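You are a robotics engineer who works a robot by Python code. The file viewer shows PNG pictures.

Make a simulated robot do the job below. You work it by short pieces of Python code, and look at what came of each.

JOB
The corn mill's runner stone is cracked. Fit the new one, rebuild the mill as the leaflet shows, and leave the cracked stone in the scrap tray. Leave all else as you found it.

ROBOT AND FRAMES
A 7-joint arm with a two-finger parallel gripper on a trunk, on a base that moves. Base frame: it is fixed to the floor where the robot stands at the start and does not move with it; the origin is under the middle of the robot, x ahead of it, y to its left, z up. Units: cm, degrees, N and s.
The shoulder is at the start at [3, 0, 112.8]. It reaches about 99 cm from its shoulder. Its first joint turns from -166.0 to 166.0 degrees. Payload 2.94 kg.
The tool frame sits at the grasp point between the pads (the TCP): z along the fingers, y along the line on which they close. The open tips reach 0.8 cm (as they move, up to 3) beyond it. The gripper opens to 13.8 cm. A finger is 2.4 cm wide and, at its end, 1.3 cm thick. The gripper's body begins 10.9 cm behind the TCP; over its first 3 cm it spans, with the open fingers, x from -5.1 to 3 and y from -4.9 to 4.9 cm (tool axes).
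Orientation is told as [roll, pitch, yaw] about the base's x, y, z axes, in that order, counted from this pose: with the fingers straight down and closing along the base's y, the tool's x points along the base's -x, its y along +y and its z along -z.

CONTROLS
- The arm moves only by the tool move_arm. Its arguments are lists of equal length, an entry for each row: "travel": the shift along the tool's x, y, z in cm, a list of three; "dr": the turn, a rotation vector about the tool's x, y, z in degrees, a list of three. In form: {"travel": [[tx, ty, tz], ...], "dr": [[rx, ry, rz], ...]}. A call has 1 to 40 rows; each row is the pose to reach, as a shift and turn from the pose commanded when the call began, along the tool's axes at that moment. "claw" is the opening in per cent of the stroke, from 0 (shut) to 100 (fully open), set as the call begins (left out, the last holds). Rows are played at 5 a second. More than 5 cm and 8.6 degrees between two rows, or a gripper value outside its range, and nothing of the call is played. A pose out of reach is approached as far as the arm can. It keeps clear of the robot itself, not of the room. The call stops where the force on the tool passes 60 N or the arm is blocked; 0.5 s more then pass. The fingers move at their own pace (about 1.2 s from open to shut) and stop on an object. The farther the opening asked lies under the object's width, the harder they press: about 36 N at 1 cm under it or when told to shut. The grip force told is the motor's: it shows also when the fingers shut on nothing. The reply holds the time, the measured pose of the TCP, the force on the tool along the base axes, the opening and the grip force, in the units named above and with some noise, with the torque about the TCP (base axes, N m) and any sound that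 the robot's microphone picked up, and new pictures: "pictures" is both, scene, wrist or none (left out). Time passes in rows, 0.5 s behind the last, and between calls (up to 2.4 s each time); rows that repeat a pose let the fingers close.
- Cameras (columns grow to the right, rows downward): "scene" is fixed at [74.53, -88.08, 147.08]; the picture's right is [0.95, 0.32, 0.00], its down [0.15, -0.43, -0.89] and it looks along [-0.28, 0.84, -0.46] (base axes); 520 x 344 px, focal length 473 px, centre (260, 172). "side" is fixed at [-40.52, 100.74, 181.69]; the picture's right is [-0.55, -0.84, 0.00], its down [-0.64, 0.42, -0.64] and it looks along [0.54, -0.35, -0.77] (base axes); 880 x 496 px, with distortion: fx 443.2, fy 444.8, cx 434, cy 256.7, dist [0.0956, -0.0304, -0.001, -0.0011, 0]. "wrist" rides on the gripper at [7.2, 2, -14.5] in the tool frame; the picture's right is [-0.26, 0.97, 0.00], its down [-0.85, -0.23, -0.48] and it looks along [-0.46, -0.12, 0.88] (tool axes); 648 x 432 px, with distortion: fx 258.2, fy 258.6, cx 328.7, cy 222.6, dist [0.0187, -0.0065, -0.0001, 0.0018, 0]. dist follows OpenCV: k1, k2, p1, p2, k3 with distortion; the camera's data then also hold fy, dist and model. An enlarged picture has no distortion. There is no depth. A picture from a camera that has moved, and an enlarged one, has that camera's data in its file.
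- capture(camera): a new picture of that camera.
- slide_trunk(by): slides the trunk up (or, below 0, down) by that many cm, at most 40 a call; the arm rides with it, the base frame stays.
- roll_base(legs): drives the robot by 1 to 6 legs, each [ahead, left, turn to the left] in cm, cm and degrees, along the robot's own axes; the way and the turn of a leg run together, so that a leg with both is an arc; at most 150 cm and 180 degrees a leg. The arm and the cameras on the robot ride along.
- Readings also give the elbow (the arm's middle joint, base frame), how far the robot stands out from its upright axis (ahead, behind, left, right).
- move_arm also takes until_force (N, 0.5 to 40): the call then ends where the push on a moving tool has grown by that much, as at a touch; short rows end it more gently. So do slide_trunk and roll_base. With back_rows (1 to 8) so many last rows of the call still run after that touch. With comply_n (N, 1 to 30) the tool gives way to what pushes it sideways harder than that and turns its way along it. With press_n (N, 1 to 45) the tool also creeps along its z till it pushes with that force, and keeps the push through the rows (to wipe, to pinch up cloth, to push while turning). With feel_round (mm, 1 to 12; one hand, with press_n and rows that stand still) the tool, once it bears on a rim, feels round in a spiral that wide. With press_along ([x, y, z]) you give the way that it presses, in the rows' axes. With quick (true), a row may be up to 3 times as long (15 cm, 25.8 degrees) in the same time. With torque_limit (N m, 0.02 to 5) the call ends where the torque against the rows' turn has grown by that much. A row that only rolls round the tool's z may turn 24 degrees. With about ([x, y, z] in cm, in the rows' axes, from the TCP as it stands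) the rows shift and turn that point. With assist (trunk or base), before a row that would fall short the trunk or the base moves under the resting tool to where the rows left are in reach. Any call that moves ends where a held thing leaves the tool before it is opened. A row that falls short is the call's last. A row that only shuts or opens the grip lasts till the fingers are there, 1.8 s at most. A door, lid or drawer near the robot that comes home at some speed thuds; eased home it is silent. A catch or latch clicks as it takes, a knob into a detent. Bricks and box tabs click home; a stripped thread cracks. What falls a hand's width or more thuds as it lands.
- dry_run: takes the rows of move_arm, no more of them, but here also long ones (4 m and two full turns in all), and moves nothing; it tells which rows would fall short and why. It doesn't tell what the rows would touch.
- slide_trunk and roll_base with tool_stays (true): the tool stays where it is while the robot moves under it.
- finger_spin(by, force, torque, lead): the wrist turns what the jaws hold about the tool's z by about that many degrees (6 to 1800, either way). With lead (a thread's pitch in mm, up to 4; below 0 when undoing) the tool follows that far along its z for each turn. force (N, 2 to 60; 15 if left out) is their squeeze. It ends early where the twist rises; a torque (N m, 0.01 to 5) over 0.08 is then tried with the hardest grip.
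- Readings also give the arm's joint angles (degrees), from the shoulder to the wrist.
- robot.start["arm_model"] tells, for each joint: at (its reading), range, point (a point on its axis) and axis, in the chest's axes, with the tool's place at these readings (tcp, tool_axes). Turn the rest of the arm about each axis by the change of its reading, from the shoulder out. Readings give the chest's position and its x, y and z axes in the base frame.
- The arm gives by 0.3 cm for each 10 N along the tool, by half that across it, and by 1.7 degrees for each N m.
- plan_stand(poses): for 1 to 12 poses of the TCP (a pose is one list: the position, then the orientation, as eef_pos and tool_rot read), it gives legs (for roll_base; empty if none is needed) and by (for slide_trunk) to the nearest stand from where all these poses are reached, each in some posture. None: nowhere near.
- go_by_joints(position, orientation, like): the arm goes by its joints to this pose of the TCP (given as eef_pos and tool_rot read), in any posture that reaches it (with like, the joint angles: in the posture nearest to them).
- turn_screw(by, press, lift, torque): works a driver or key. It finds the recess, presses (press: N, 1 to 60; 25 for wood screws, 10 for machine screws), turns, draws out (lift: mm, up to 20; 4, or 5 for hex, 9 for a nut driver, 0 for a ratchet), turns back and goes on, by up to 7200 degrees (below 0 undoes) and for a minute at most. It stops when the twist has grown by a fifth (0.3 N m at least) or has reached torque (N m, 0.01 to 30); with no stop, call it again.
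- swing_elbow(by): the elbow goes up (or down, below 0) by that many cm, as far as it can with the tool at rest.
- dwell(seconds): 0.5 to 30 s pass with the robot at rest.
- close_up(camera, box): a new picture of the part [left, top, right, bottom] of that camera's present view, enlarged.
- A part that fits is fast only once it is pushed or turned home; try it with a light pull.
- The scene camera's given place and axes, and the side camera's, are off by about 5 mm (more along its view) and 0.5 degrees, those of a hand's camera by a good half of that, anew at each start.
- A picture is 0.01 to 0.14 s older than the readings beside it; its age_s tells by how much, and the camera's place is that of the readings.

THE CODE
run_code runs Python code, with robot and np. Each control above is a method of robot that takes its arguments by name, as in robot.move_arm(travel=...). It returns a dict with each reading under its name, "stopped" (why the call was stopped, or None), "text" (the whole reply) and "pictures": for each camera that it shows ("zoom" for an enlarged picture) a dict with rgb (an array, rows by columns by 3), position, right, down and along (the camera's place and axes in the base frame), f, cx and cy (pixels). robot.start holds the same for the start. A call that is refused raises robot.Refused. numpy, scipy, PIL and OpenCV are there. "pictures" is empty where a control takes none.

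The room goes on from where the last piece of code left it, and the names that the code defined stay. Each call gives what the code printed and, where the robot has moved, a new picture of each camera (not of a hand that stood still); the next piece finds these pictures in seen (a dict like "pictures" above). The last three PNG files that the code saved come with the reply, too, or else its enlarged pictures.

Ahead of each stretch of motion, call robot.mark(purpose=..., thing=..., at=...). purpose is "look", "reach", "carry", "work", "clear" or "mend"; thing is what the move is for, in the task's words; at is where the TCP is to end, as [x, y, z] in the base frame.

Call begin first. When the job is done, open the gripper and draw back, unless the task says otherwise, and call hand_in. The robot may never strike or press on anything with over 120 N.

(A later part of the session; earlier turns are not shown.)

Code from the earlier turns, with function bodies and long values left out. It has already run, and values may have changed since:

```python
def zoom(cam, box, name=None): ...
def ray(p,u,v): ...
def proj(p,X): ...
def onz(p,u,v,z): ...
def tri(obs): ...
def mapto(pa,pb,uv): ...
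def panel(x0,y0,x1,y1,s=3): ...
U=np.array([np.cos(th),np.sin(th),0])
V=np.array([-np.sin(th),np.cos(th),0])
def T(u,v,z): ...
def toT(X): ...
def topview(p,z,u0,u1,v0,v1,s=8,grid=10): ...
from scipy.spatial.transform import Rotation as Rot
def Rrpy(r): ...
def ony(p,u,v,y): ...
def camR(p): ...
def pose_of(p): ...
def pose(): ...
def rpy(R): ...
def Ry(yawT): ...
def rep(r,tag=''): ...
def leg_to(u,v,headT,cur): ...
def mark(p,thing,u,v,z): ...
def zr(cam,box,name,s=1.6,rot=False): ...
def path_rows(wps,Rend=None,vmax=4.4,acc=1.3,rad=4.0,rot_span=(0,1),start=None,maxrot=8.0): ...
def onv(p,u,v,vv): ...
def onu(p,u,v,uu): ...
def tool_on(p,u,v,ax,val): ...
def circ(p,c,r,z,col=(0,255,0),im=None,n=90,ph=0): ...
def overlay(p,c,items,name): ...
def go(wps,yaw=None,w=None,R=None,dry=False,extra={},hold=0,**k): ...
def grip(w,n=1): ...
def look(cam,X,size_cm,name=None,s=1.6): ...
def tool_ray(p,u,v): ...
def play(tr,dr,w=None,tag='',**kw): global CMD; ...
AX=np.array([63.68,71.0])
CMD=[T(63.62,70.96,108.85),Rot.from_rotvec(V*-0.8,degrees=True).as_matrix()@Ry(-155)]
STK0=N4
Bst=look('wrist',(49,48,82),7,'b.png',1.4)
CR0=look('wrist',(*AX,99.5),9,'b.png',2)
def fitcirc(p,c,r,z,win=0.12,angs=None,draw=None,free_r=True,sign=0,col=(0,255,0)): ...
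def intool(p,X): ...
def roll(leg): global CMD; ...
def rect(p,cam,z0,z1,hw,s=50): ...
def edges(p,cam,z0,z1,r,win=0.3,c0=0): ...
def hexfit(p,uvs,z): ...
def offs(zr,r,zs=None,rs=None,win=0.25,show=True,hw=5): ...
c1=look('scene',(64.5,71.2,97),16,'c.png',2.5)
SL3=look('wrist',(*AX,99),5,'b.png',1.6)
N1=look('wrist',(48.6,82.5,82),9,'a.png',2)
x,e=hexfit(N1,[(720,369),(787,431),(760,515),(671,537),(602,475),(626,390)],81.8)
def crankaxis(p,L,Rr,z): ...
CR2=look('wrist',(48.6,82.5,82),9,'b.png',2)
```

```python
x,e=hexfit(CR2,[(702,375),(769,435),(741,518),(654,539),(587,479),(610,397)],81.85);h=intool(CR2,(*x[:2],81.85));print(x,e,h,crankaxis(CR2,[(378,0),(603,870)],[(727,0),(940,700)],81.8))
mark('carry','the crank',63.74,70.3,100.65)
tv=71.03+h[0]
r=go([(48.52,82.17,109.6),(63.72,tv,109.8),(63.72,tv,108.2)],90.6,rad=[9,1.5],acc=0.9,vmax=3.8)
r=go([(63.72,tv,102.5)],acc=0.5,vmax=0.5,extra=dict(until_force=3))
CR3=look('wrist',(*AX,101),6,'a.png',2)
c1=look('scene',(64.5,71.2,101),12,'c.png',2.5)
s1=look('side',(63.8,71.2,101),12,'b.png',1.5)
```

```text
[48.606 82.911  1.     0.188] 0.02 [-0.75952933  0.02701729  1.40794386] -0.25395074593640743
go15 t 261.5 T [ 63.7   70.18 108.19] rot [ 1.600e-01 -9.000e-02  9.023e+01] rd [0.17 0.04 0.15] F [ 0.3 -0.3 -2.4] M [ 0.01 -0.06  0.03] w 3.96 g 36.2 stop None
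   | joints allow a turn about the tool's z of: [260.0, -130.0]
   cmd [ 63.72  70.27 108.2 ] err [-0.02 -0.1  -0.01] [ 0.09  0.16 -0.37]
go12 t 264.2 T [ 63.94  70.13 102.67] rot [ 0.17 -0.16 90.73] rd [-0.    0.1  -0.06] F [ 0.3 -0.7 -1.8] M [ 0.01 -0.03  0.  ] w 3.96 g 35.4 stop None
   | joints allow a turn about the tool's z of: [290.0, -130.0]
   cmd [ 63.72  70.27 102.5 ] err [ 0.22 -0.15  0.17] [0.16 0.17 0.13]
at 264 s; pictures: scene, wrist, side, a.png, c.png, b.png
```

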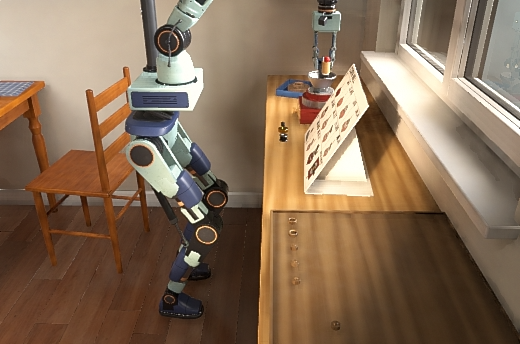

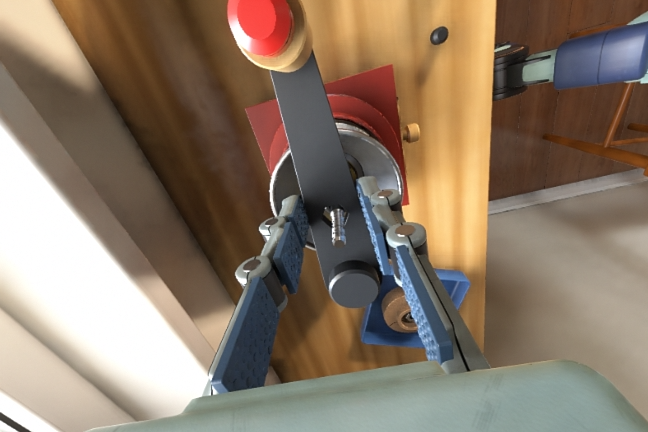

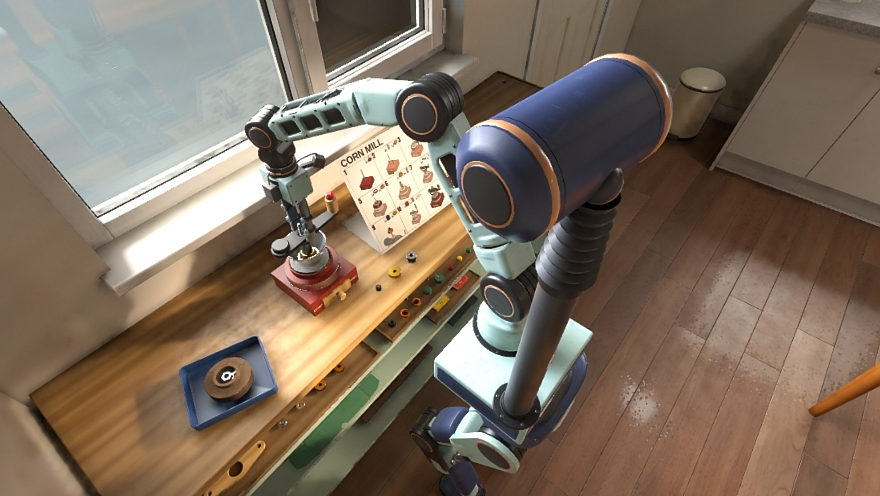

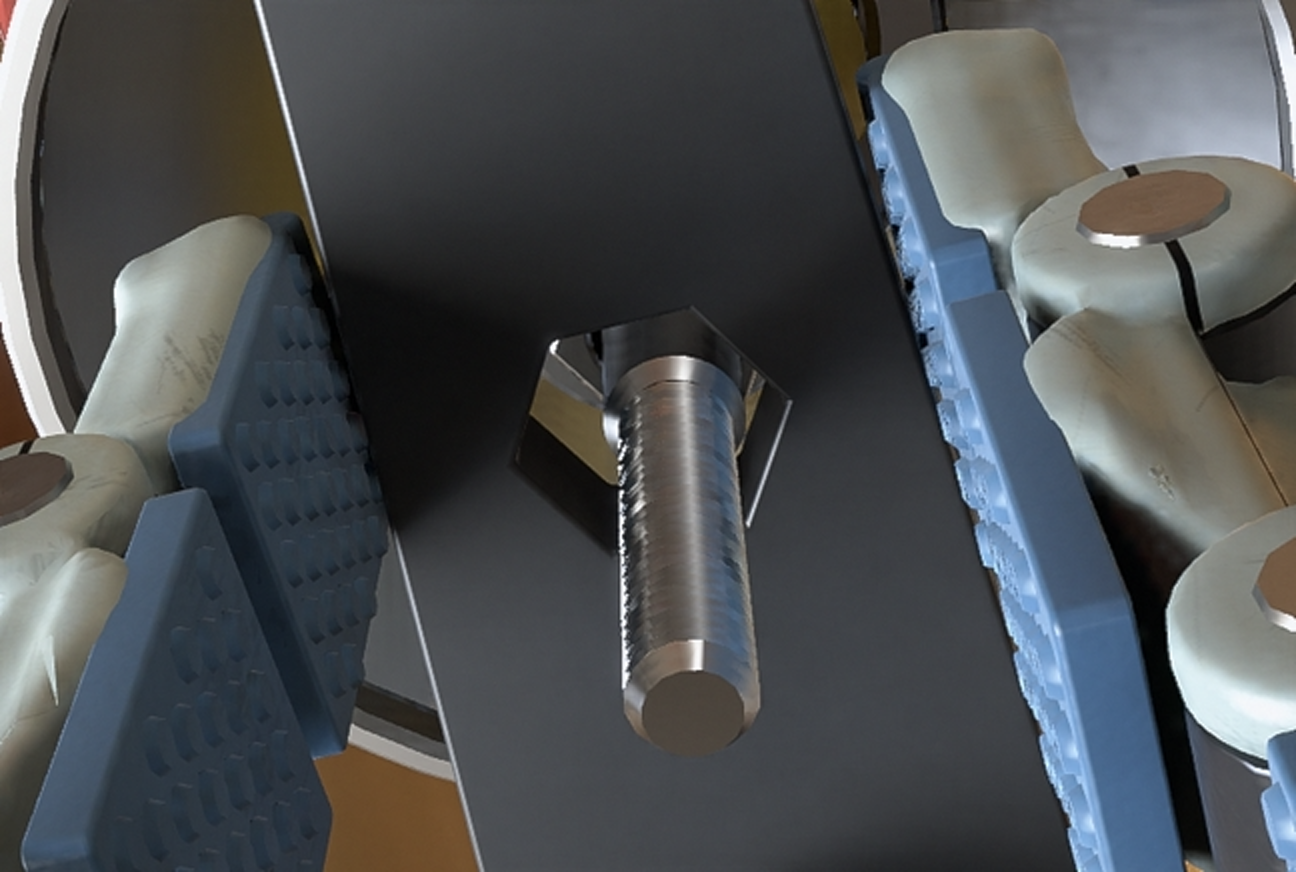

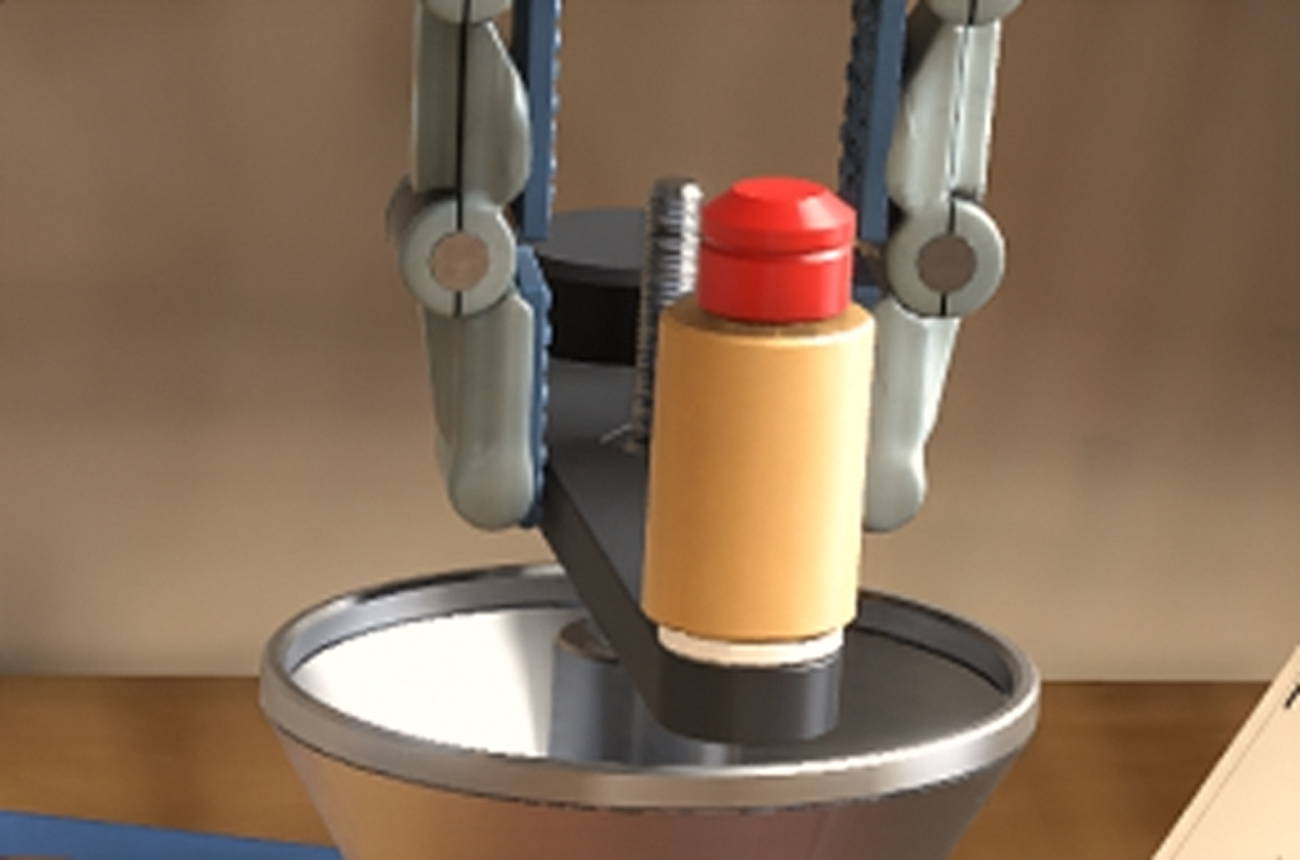

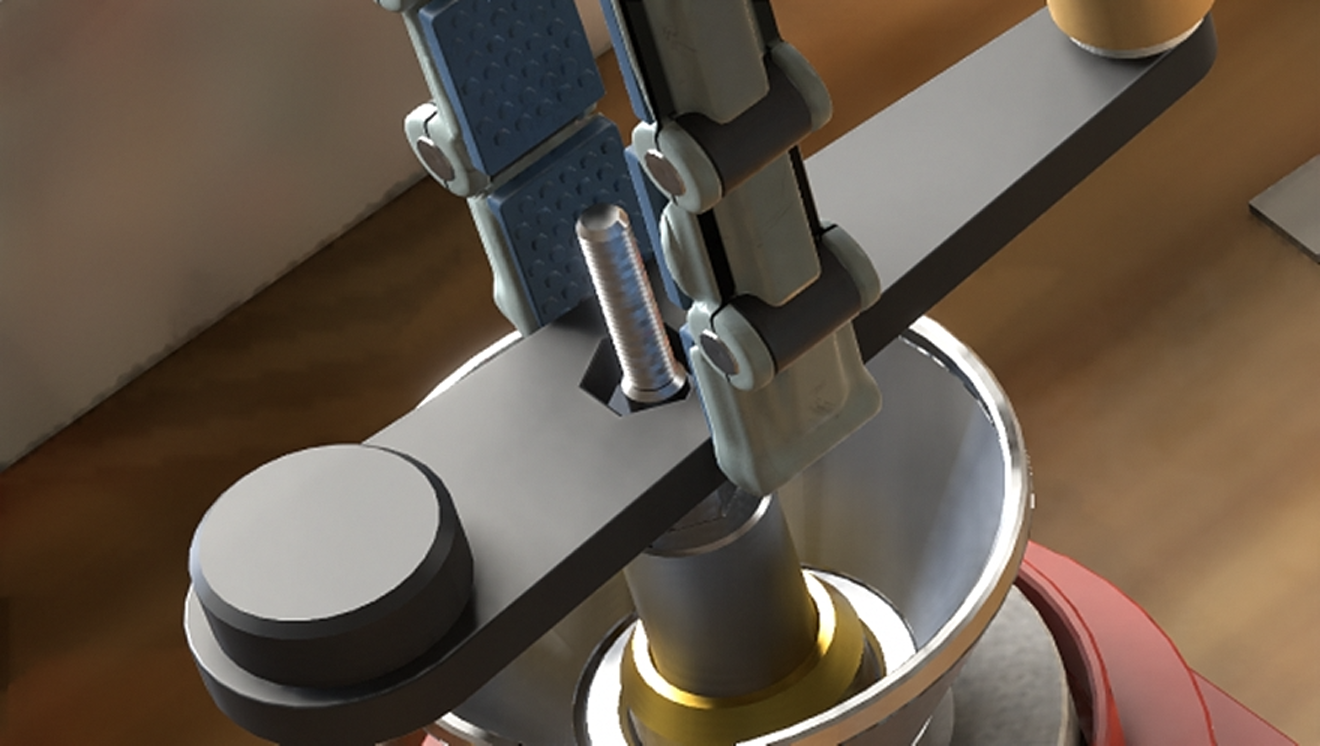

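```python
print('tip',toT(onz(CR3,693,713,104.63)),'step',toT(onz(CR3,674,417,100.98)))
print(hexfit(CR3,[(694,306),(793,401),(748,528),(508,463),(549,340)],101.26))
print('ref CR0 tip',toT(onz(CR0,684,740,104.63)),hexfit(CR0,[(697,335),(765,398),(735,481),(577,437),(607,359)],99.25))
print('side',toT(onz(s1,602,219,104.63)),toT(onz(s1,580,386,101.26)),toT(onz(s1,621,416,101.26)))
print(crankaxis(CR3,[(256,0),(483,870)],[(810,0),(985,560)],101.22))
```

```text
tip [ 63.75701645  70.99135836 104.63      ] step [ 63.73225564  70.93804187 100.98      ]
(array([63.898, 70.884,  1.   , -0.797]), np.float64(0.015))
ref CR0 tip [ 63.70206075  70.96059964 104.63      ] (array([63.698, 71.017,  1.006, -1.386]), np.float64(0.031))
side [ 63.75685079  71.22763583 104.63      ] [ 64.32938742  72.19285142 101.26      ] [ 63.33293443  72.20006241 101.26      ]
0.5174622558481587
at 264 s; pictures: none, as the robot has not moved
```

```python
r=go([(63.58,tv+0.02,102.15),(63.58,tv+0.02,99.8)],acc=0.18,vmax=0.18,rad=0.1,extra=dict(until_force=5))
CR4=look('wrist',(*AX,99.5),6,'a.png',2)
c1=look('scene',(64.5,71.2,100),12,'c.png',2.5)
```

```text
go16 t 267.3 T [ 63.67  70.2  100.85] rot [ 2.000e-01 -6.000e-02  9.074e+01] rd [ 0.1   0.13 -0.  ] F [-0.8 -0.3 -2.3] M [ 0.02  0.02 -0.01] w 3.96 g 35.9 stop stopped in row 13: the force on the tool changed by as much as was asked; the commanded pose now lies on the row's line, as far along as the tool got
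   | joints allow a turn about the tool's z of: [290.0, -130.0]
   | stopped in row 13: the force on the tool changed by as much as was asked; the commanded pose now lies on the row's line, as far along as the tool got
   cmd [ 63.58  70.29 100.85] err [ 0.09 -0.09 -0.  ] [0.05 0.2  0.14]
at 267 s; pictures: scene, wrist, side, a.png, c.png
```

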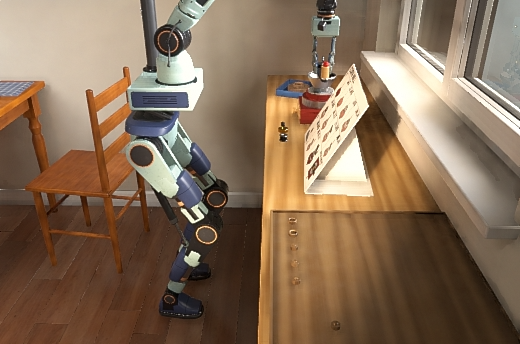

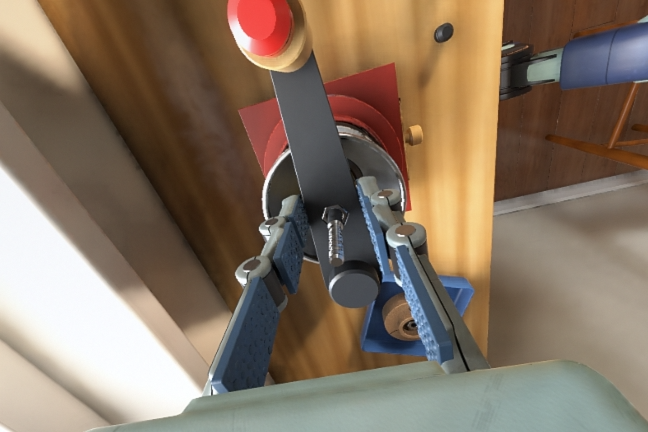

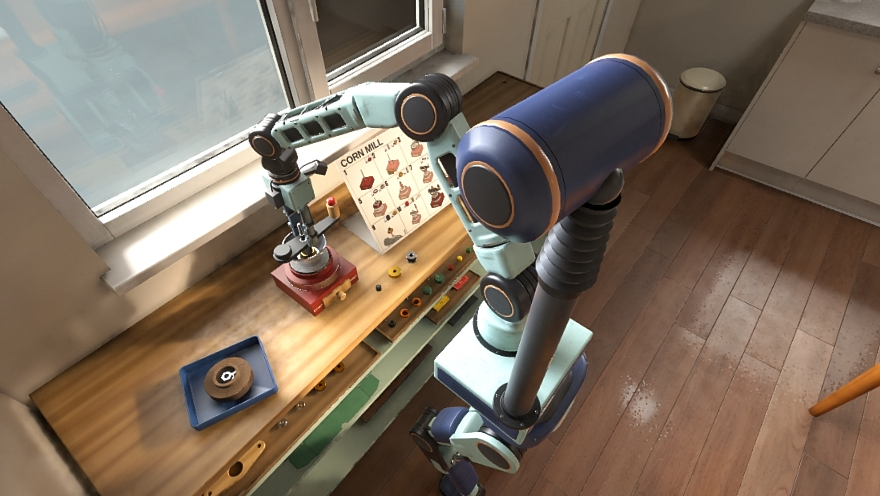

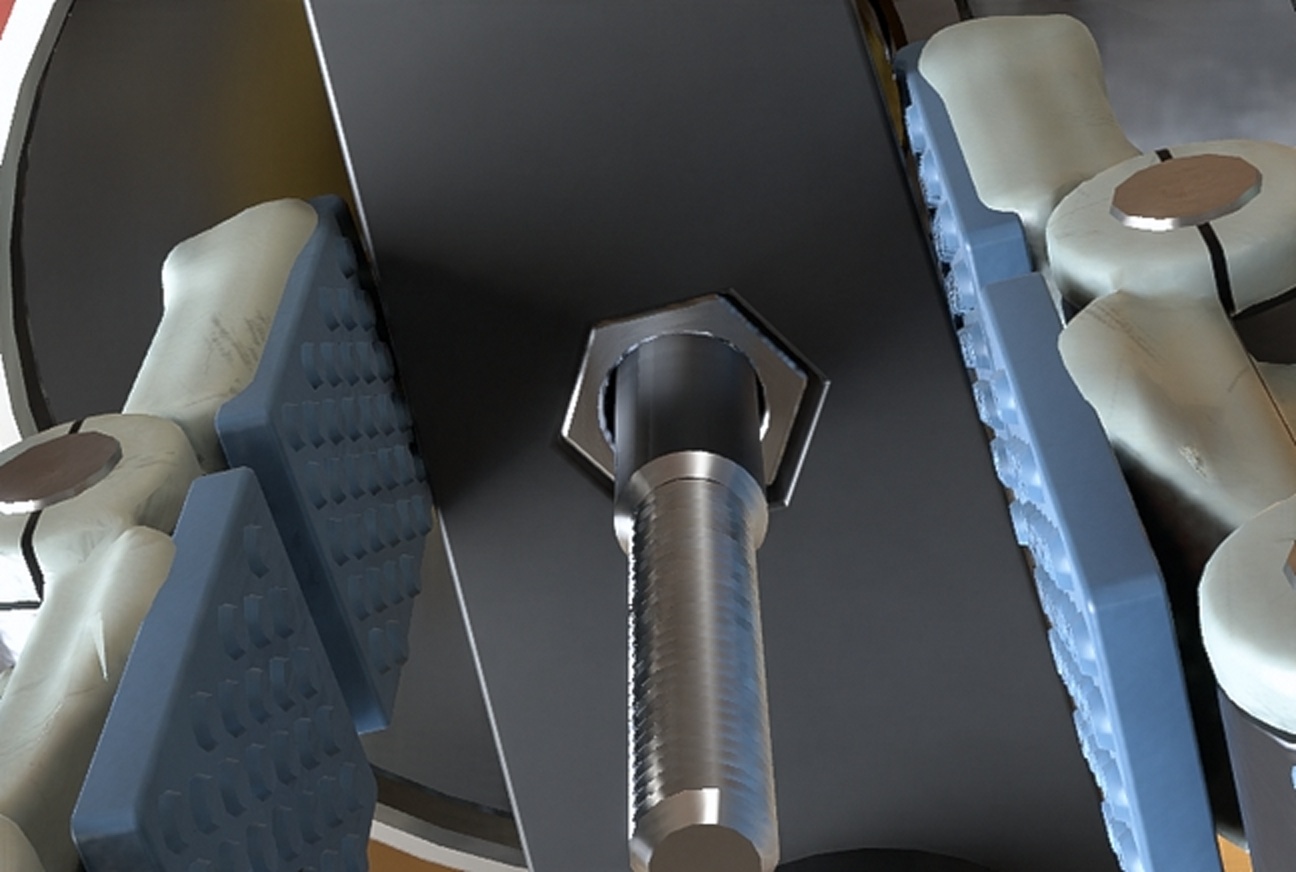

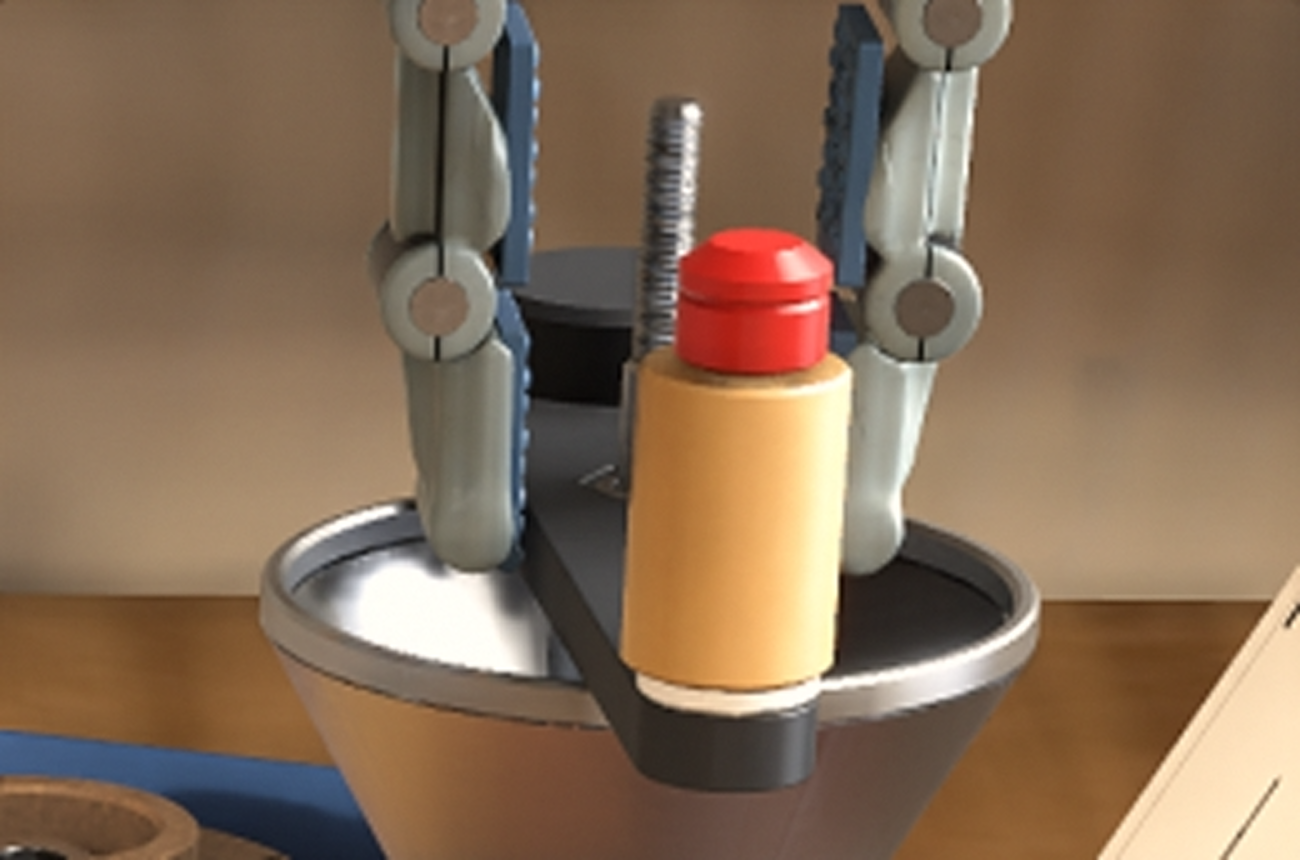

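```python
CMD[0]=CMD[0]+T(0.1,-0.08,0)
CMD[1]=Rot.from_rotvec(U*0.12+V*0.15,degrees=True).as_matrix()@CMD[1]
mark('clear','the crank',63.68,70.2,109)
grip(5.0)
mark('reach','the two washers and the rubber buffer',49.1,47.95,83.0)
r=go([(63.68,70.21,109.8),(51,59,109.8),(49.1,47.95,96),(49.1,47.95,85.6)],90,rad=[2.5,7,7])
N1=look('wrist',(49.1,48,82.5),7,'a.png',2)
c1=look('scene',(64.5,71.2,100),12,'c.png',2.0)
for p,z in ((Bst,82.75),(N1,82.75)):
    c,r_,q=fitcirc(p,(49.1,47.95),1.45,z,win=0.3,angs=np.arange(-10,160,3),sign=1);print(c,r_,q,intool(p,(*c,z)))
```

```text
grip t 267.9 T [ 63.68  70.21 100.86] rot [ 1.900e-01 -5.000e-02  9.074e+01] rd [ 0.09  0.13 -0.  ] F [-1.   0.   0.3] M [-0.03 -0.02  0.03] w 5.03 g 0.0 stop None
   | mean force: [0.1, -0.35, -0.73]
   | joints allow a turn about the tool's z of: [290.0, -130.0]
   cmd [ 63.68  70.21 100.85] err [ 0.   -0.    0.01] [-0.07  0.04  0.14]
go15 t 271.3 T [49.04 48.06 85.81] rot [-8.000e-02  1.700e-01  8.986e+01] rd [ 0.07  0.16 -0.06] F [ 0.4 -0.3  0.1] M [-0.02 -0.    0.  ] w 5.03 g 0.0 stop None
   | joints allow a turn about the tool's z of: [330.0, -120.0]
   cmd [49.1  47.95 85.6 ] err [-0.06  0.11  0.21] [-0.17 -0.08 -0.14]
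[49.17949383 47.9902901 ] 1.4058677973544926 0.7735849056603774 [-0.0636921  -0.08988387  0.28253701]
[49.04455737 47.78567526] 1.4084025196516543 0.8947368421052632 [2.62432245e-01 2.89134192e-04 3.06180719e+00]
at 271 s; pictures: scene, wrist, side, a.png, c.png
```

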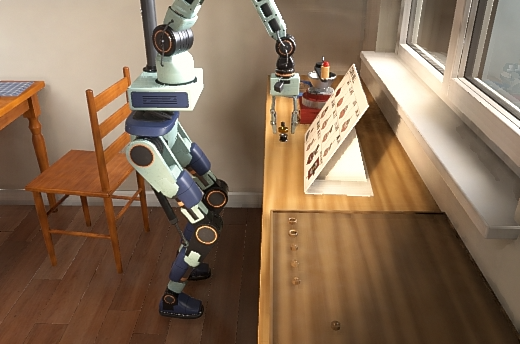

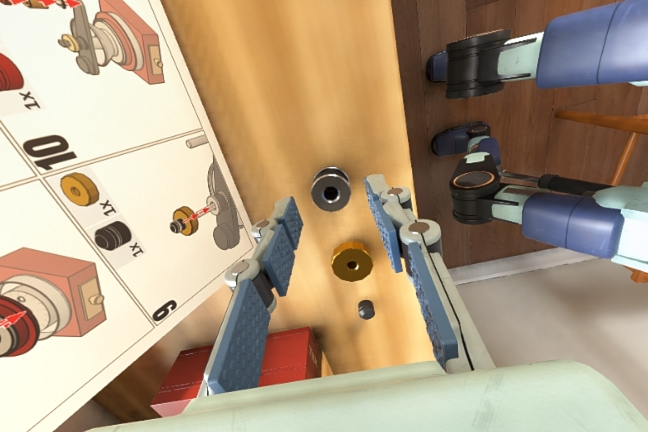

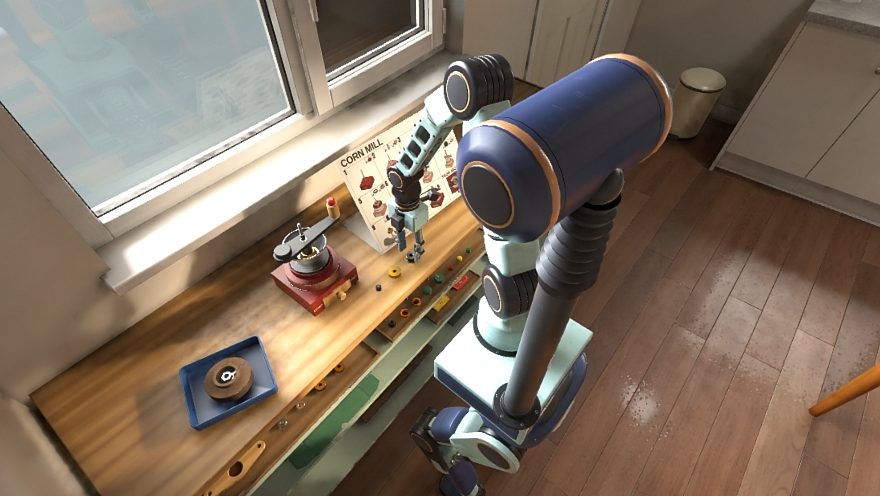

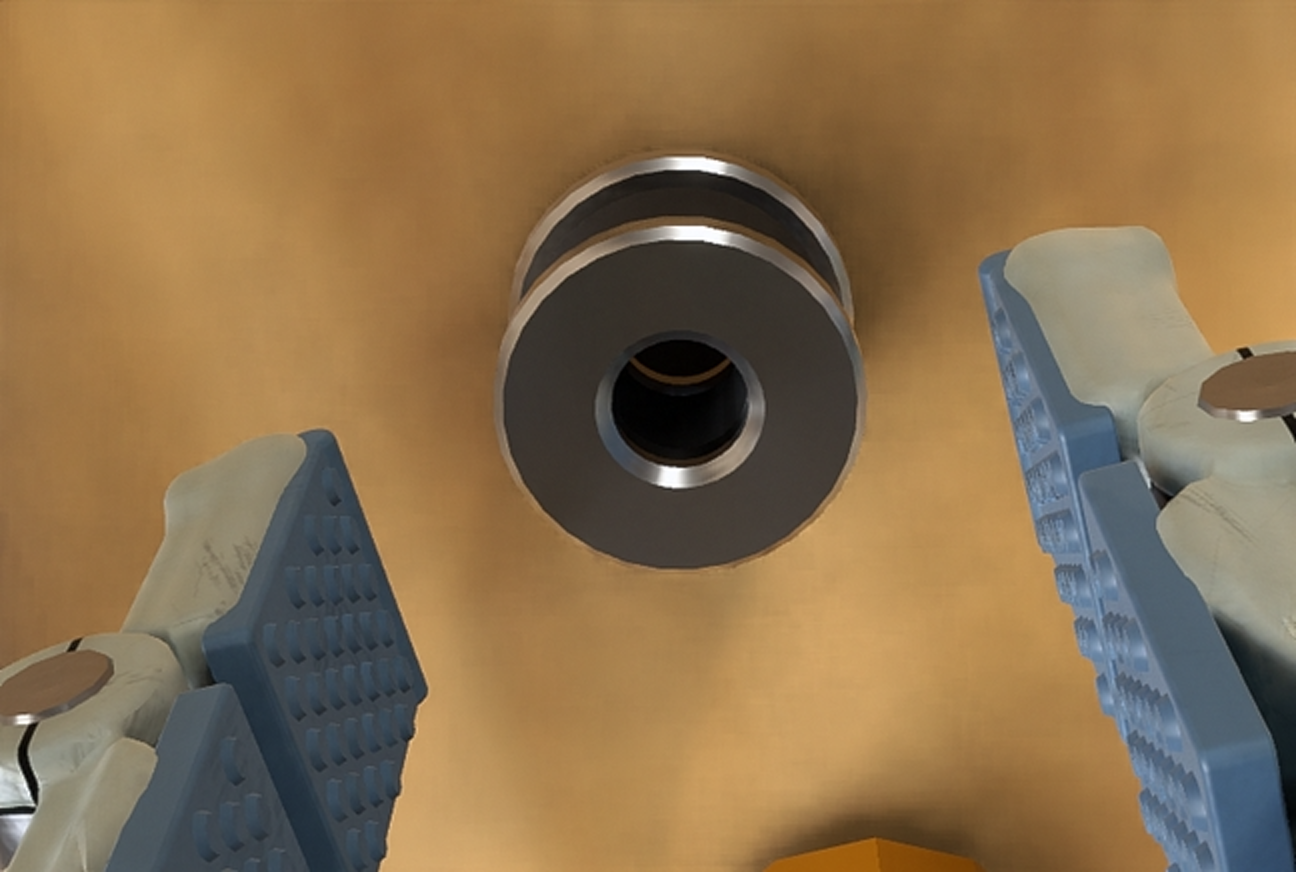

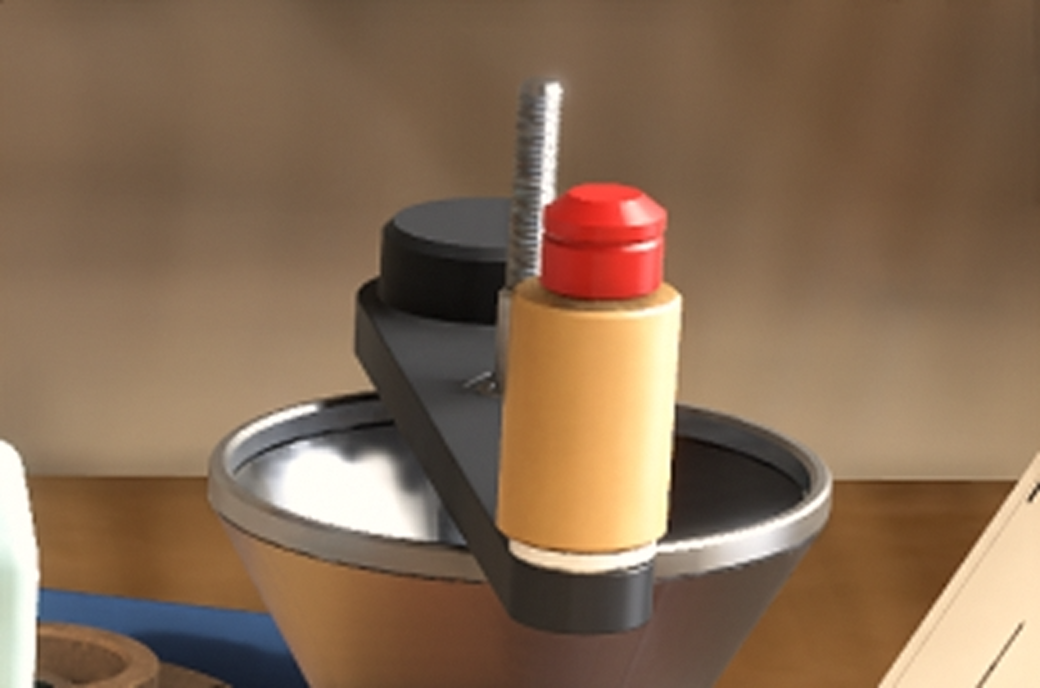

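```python
r=go([(49.05,47.78,83.6)],acc=0.5,w=3.7,extra=dict(until_force=3))
if not r['stopped']: r=go([(49.05,47.78,82.3)],acc=0.15,vmax=0.15,extra=dict(until_force=2))
N1=look('wrist',(49.1,48,82.5),7,'a.png',1.6)
Bc=look('scene',(49.7,48,82),8,'c.png',2.2)
z=toT(N1['pose'][0])[2]-0.28
c,r_,q=fitcirc(N1,(49.1,47.85),1.41,z,win=0.3,angs=np.arange(-10,160,3),sign=1);print(c,r_,q,intool(N1,(*c,z)))
```

```text
go4 t 272.8 T [49.2  47.73 83.66] rot [-0.2   0.1  89.87] rd [-0.16  0.11 -0.  ] F [-0.3 -0.   0.1] M [-0.04 -0.03 -0.02] w 3.7 g 0.1 stop None
   | joints allow a turn about the tool's z of: [340.0, -120.0]
   cmd [49.05 47.78 83.6 ] err [ 0.15 -0.05  0.06] [-0.1  -0.2  -0.13]
go9 t 274.6 T [48.95 47.86 82.85] rot [-0.18  0.16 89.79] rd [ 0.08 -0.01  0.14] F [ 0.4 -0.2  0. ] M [ 0.02 -0.03  0.02] w 3.7 g 0.1 stop stopped in row 6: the force on the tool changed by as much as was asked; the commanded pose now lies on the row's line, as far along as the tool got
   | joints allow a turn about the tool's z of: [340.0, -120.0]
   | stopped in row 6: the force on the tool changed by as much as was asked; the commanded pose now lies on the row's line, as far along as the tool got
   cmd [49.05 47.78 82.85] err [-0.1   0.08 -0.  ] [-0.16 -0.18 -0.21]
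[49.11958026 47.98277324] 1.4087752294491662 0.8 [-0.12750704 -0.1705194   0.28017896]
at 275 s; pictures: scene, wrist, side, a.png, c.png
```

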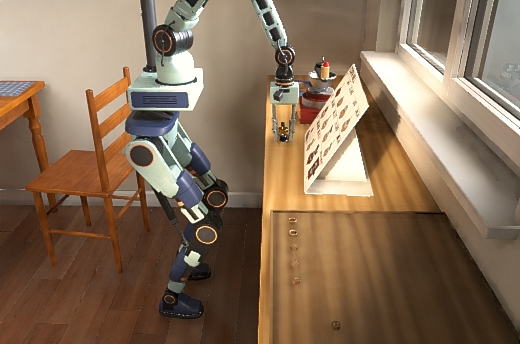

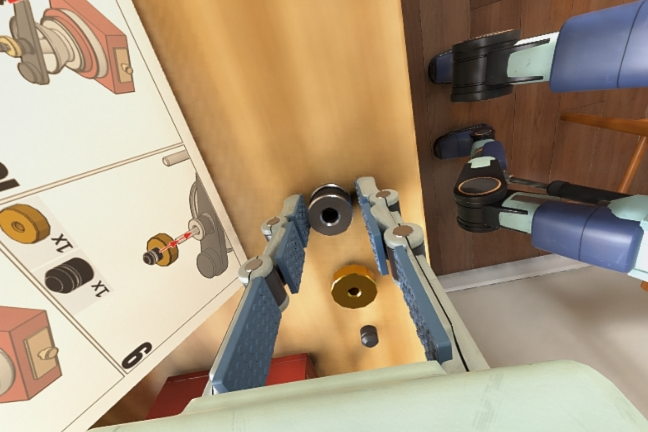

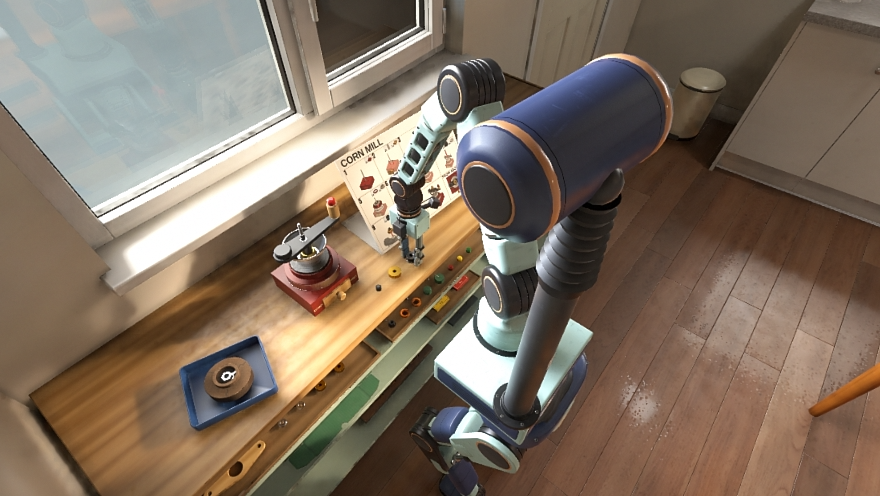

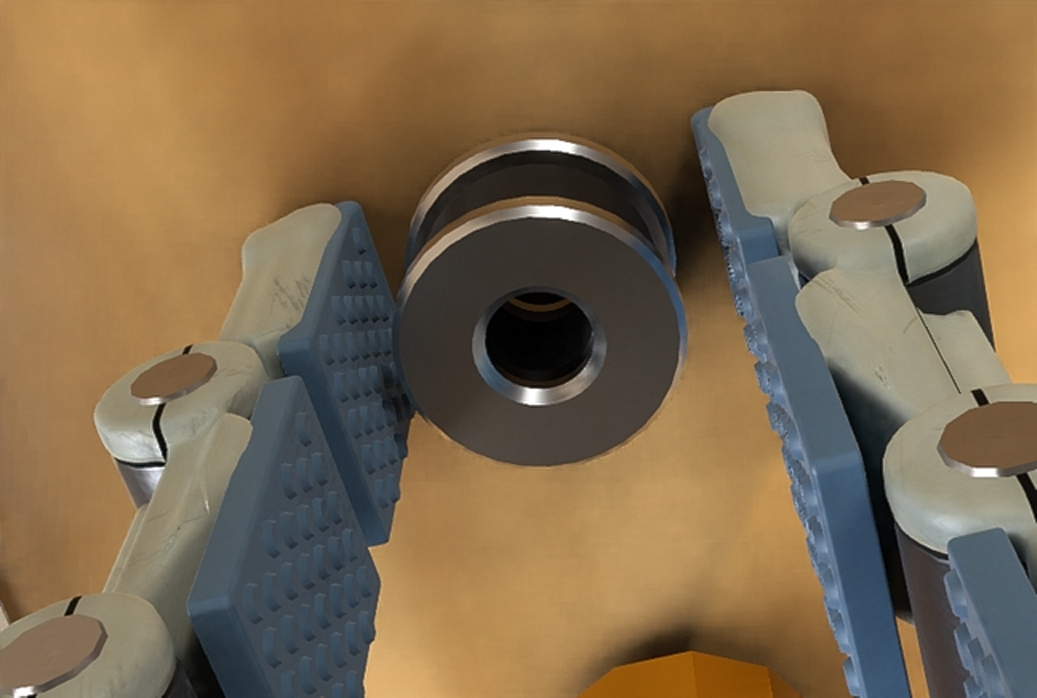

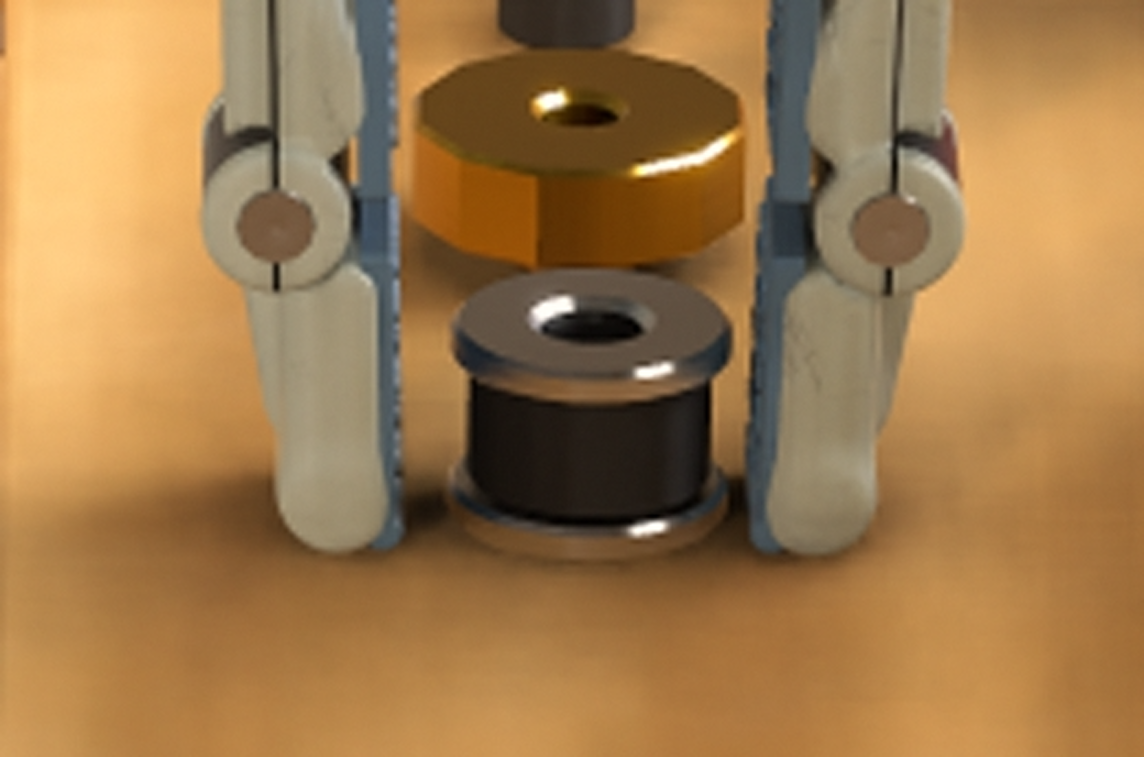

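```python
r=grip(1.9)
mark('carry','the two washers and the rubber buffer',63.72,70.9,101.6)
r=go([(49.05,47.78,86)],acc=0.7)
N1=look('wrist',(49.1,48,85.5),7,'a.png',1.6)
Bc=look('scene',(49.7,48,84),8,'c.png',2.2)
z=toT(N1['pose'][0])[2]-0.28
c,r_,q=fitcirc(N1,(49.0,47.9),1.41,z,win=0.3,angs=np.r_[np.arange(-150,-30,3),np.arange(40,130,3)],sign=1);print(c,r_,q,intool(N1,(*c,z)))
z=toT(STK0['pose'][0])[2]-0.28
c,r_,q=fitcirc(STK0,AX,1.41,z,win=0.3,angs=np.r_[np.arange(-150,-30,3),np.arange(40,130,3)],sign=1);print(c,r_,q,intool(STK0,(*c,z)))
```

```text
grip t 275.4 T [48.94 47.86 82.85] rot [-0.17  0.16 89.79] rd [ 0.07 -0.    0.14] F [-0.4 -0.7  0.3] M [-0.    0.02  0.  ] w 2.9 g 31.3 stop None
   | mean force: [0.17, 0.15, -0.03]
   | joints allow a turn about the tool's z of: [340.0, -120.0]
   cmd [49.05 47.78 82.85] err [-0.11  0.08  0.  ] [-0.16 -0.17 -0.21]
go4 t 276.6 T [49.09 47.84 86.21] rot [-0.14  0.2  89.83] rd [-0.05  0.01  0.09] F [ 0.1 -0.7 -0.2] M [-0.01  0.    0.  ] w 2.9 g 31.7 stop None
   | joints allow a turn about the tool's z of: [330.0, -120.0]
   cmd [49.05 47.78 86.  ] err [0.04 0.06 0.21] [-0.2  -0.14 -0.17]
[49.11203985 47.98575468] 1.4175521845906456 0.8840579710144928 [-0.14450489 -0.02344727  0.27956216]
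[63.72119091 71.05072434] 1.4135773350694514 0.9285714285714286 [-0.07224482 -0.03418464  0.28013452]
at 277 s; pictures: scene, wrist, side, a.png, c.png
```

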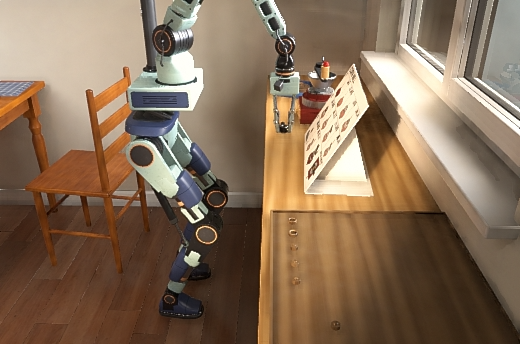

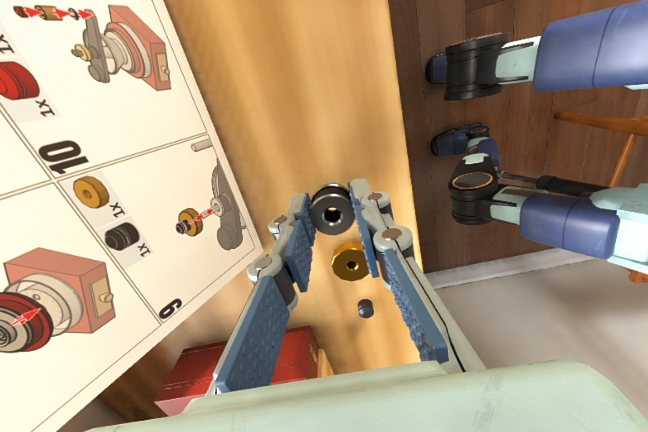

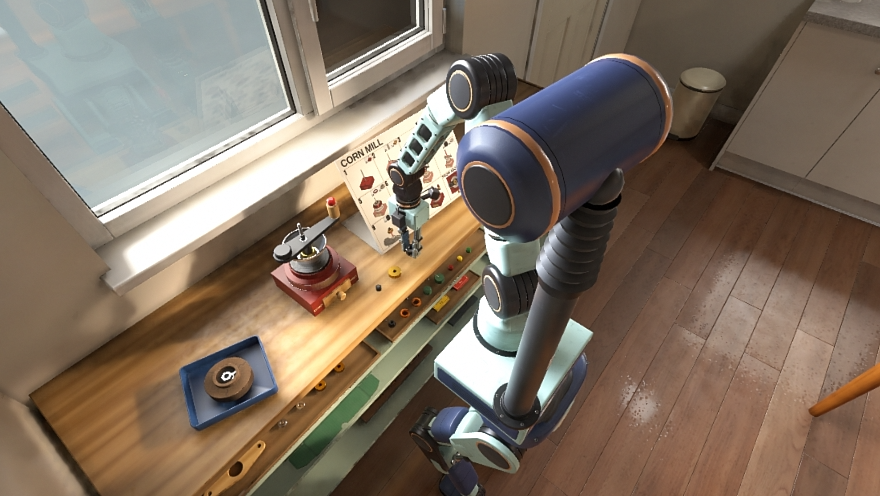

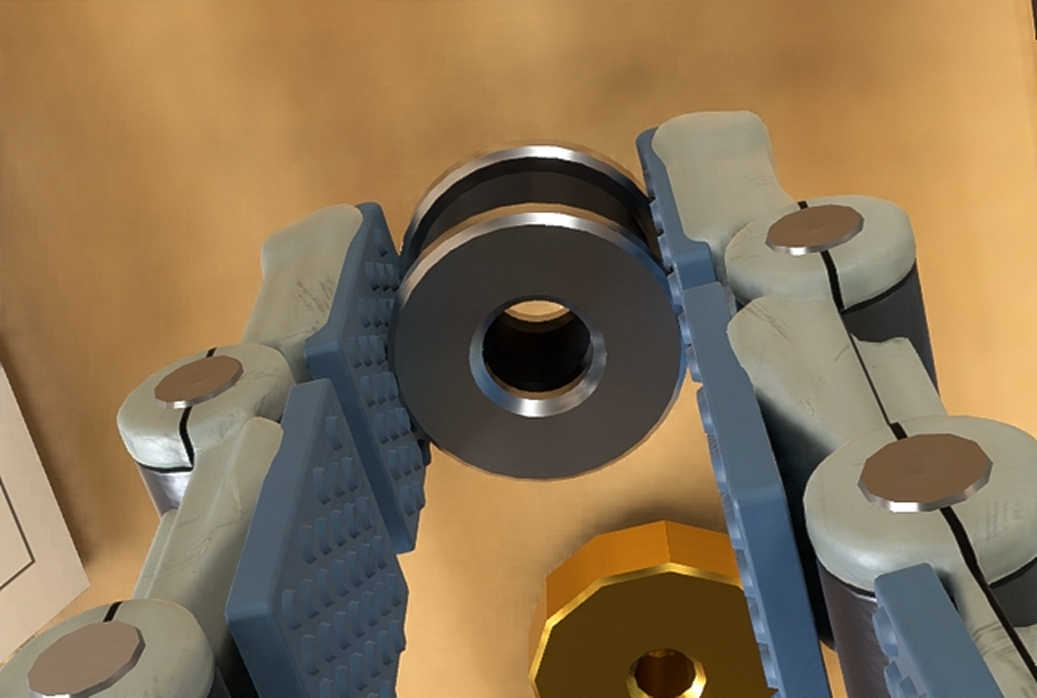

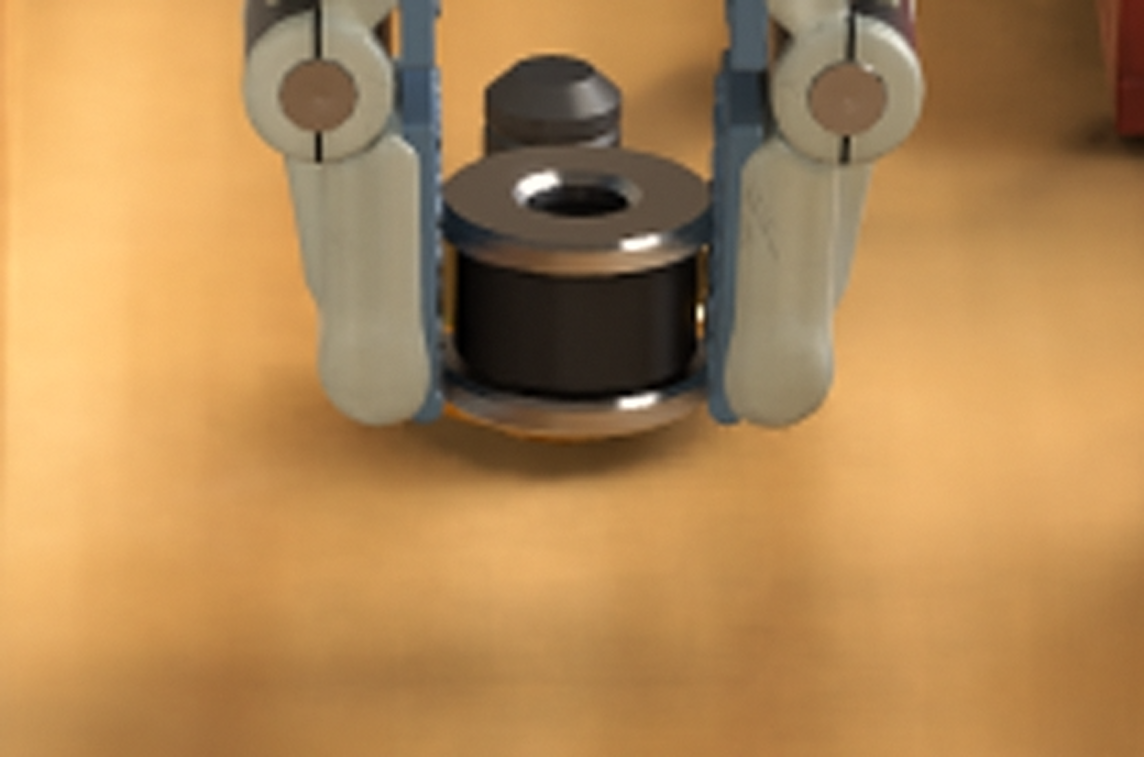

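```python
r=go([(49.05,47.78,98),(52,60,109.8),(63.72,70.86,109.8),(63.72,70.86,108.7)],90,rad=[7,7,1],acc=0.8,vmax=3.6)
r=go([(63.72,70.86,107.3)],acc=0.25,vmax=0.25,extra=dict(until_force=2))
zc=toT(pose()[0])[2]
d=offs((zc-1.8,zc-0.9),1.3,win=0.12,hw=4)
N2=look('wrist',(*AX,105),7,'a.png',2)
```

```text
go16 t 280.1 T [ 63.64  70.89 109.  ] rot [-0.13  0.12 89.9 ] rd [ 0.1  -0.05 -0.12] F [-0.9  0.7 -0.7] M [ 0.02 -0.02 -0.01] w 2.9 g 31.5 stop None
   | joints allow a turn about the tool's z of: [260.0, -130.0]
   cmd [ 63.72  70.86 108.7 ] err [-0.08  0.03  0.3 ] [-0.12 -0.13 -0.1 ]
go6 t 281.6 T [ 63.57  70.9  107.49] rot [-0.19  0.21 89.87] rd [0.09 0.12 0.06] F [-0.   0.3  0.5] M [-0.01 -0.03 -0.03] w 2.9 g 31.7 stop None
   | joints allow a turn about the tool's z of: [260.0, -130.0]
   cmd [ 63.72  70.86 107.3 ] err [-0.15  0.04  0.19] [-0.21 -0.19 -0.13]
scene (np.float64(0.045), np.float64(1.375)) side (np.float64(0.055), np.float64(1.335)) offset uv [ 0.049 -0.053]
at 282 s; pictures: scene, wrist, side, c.png, a.png
```

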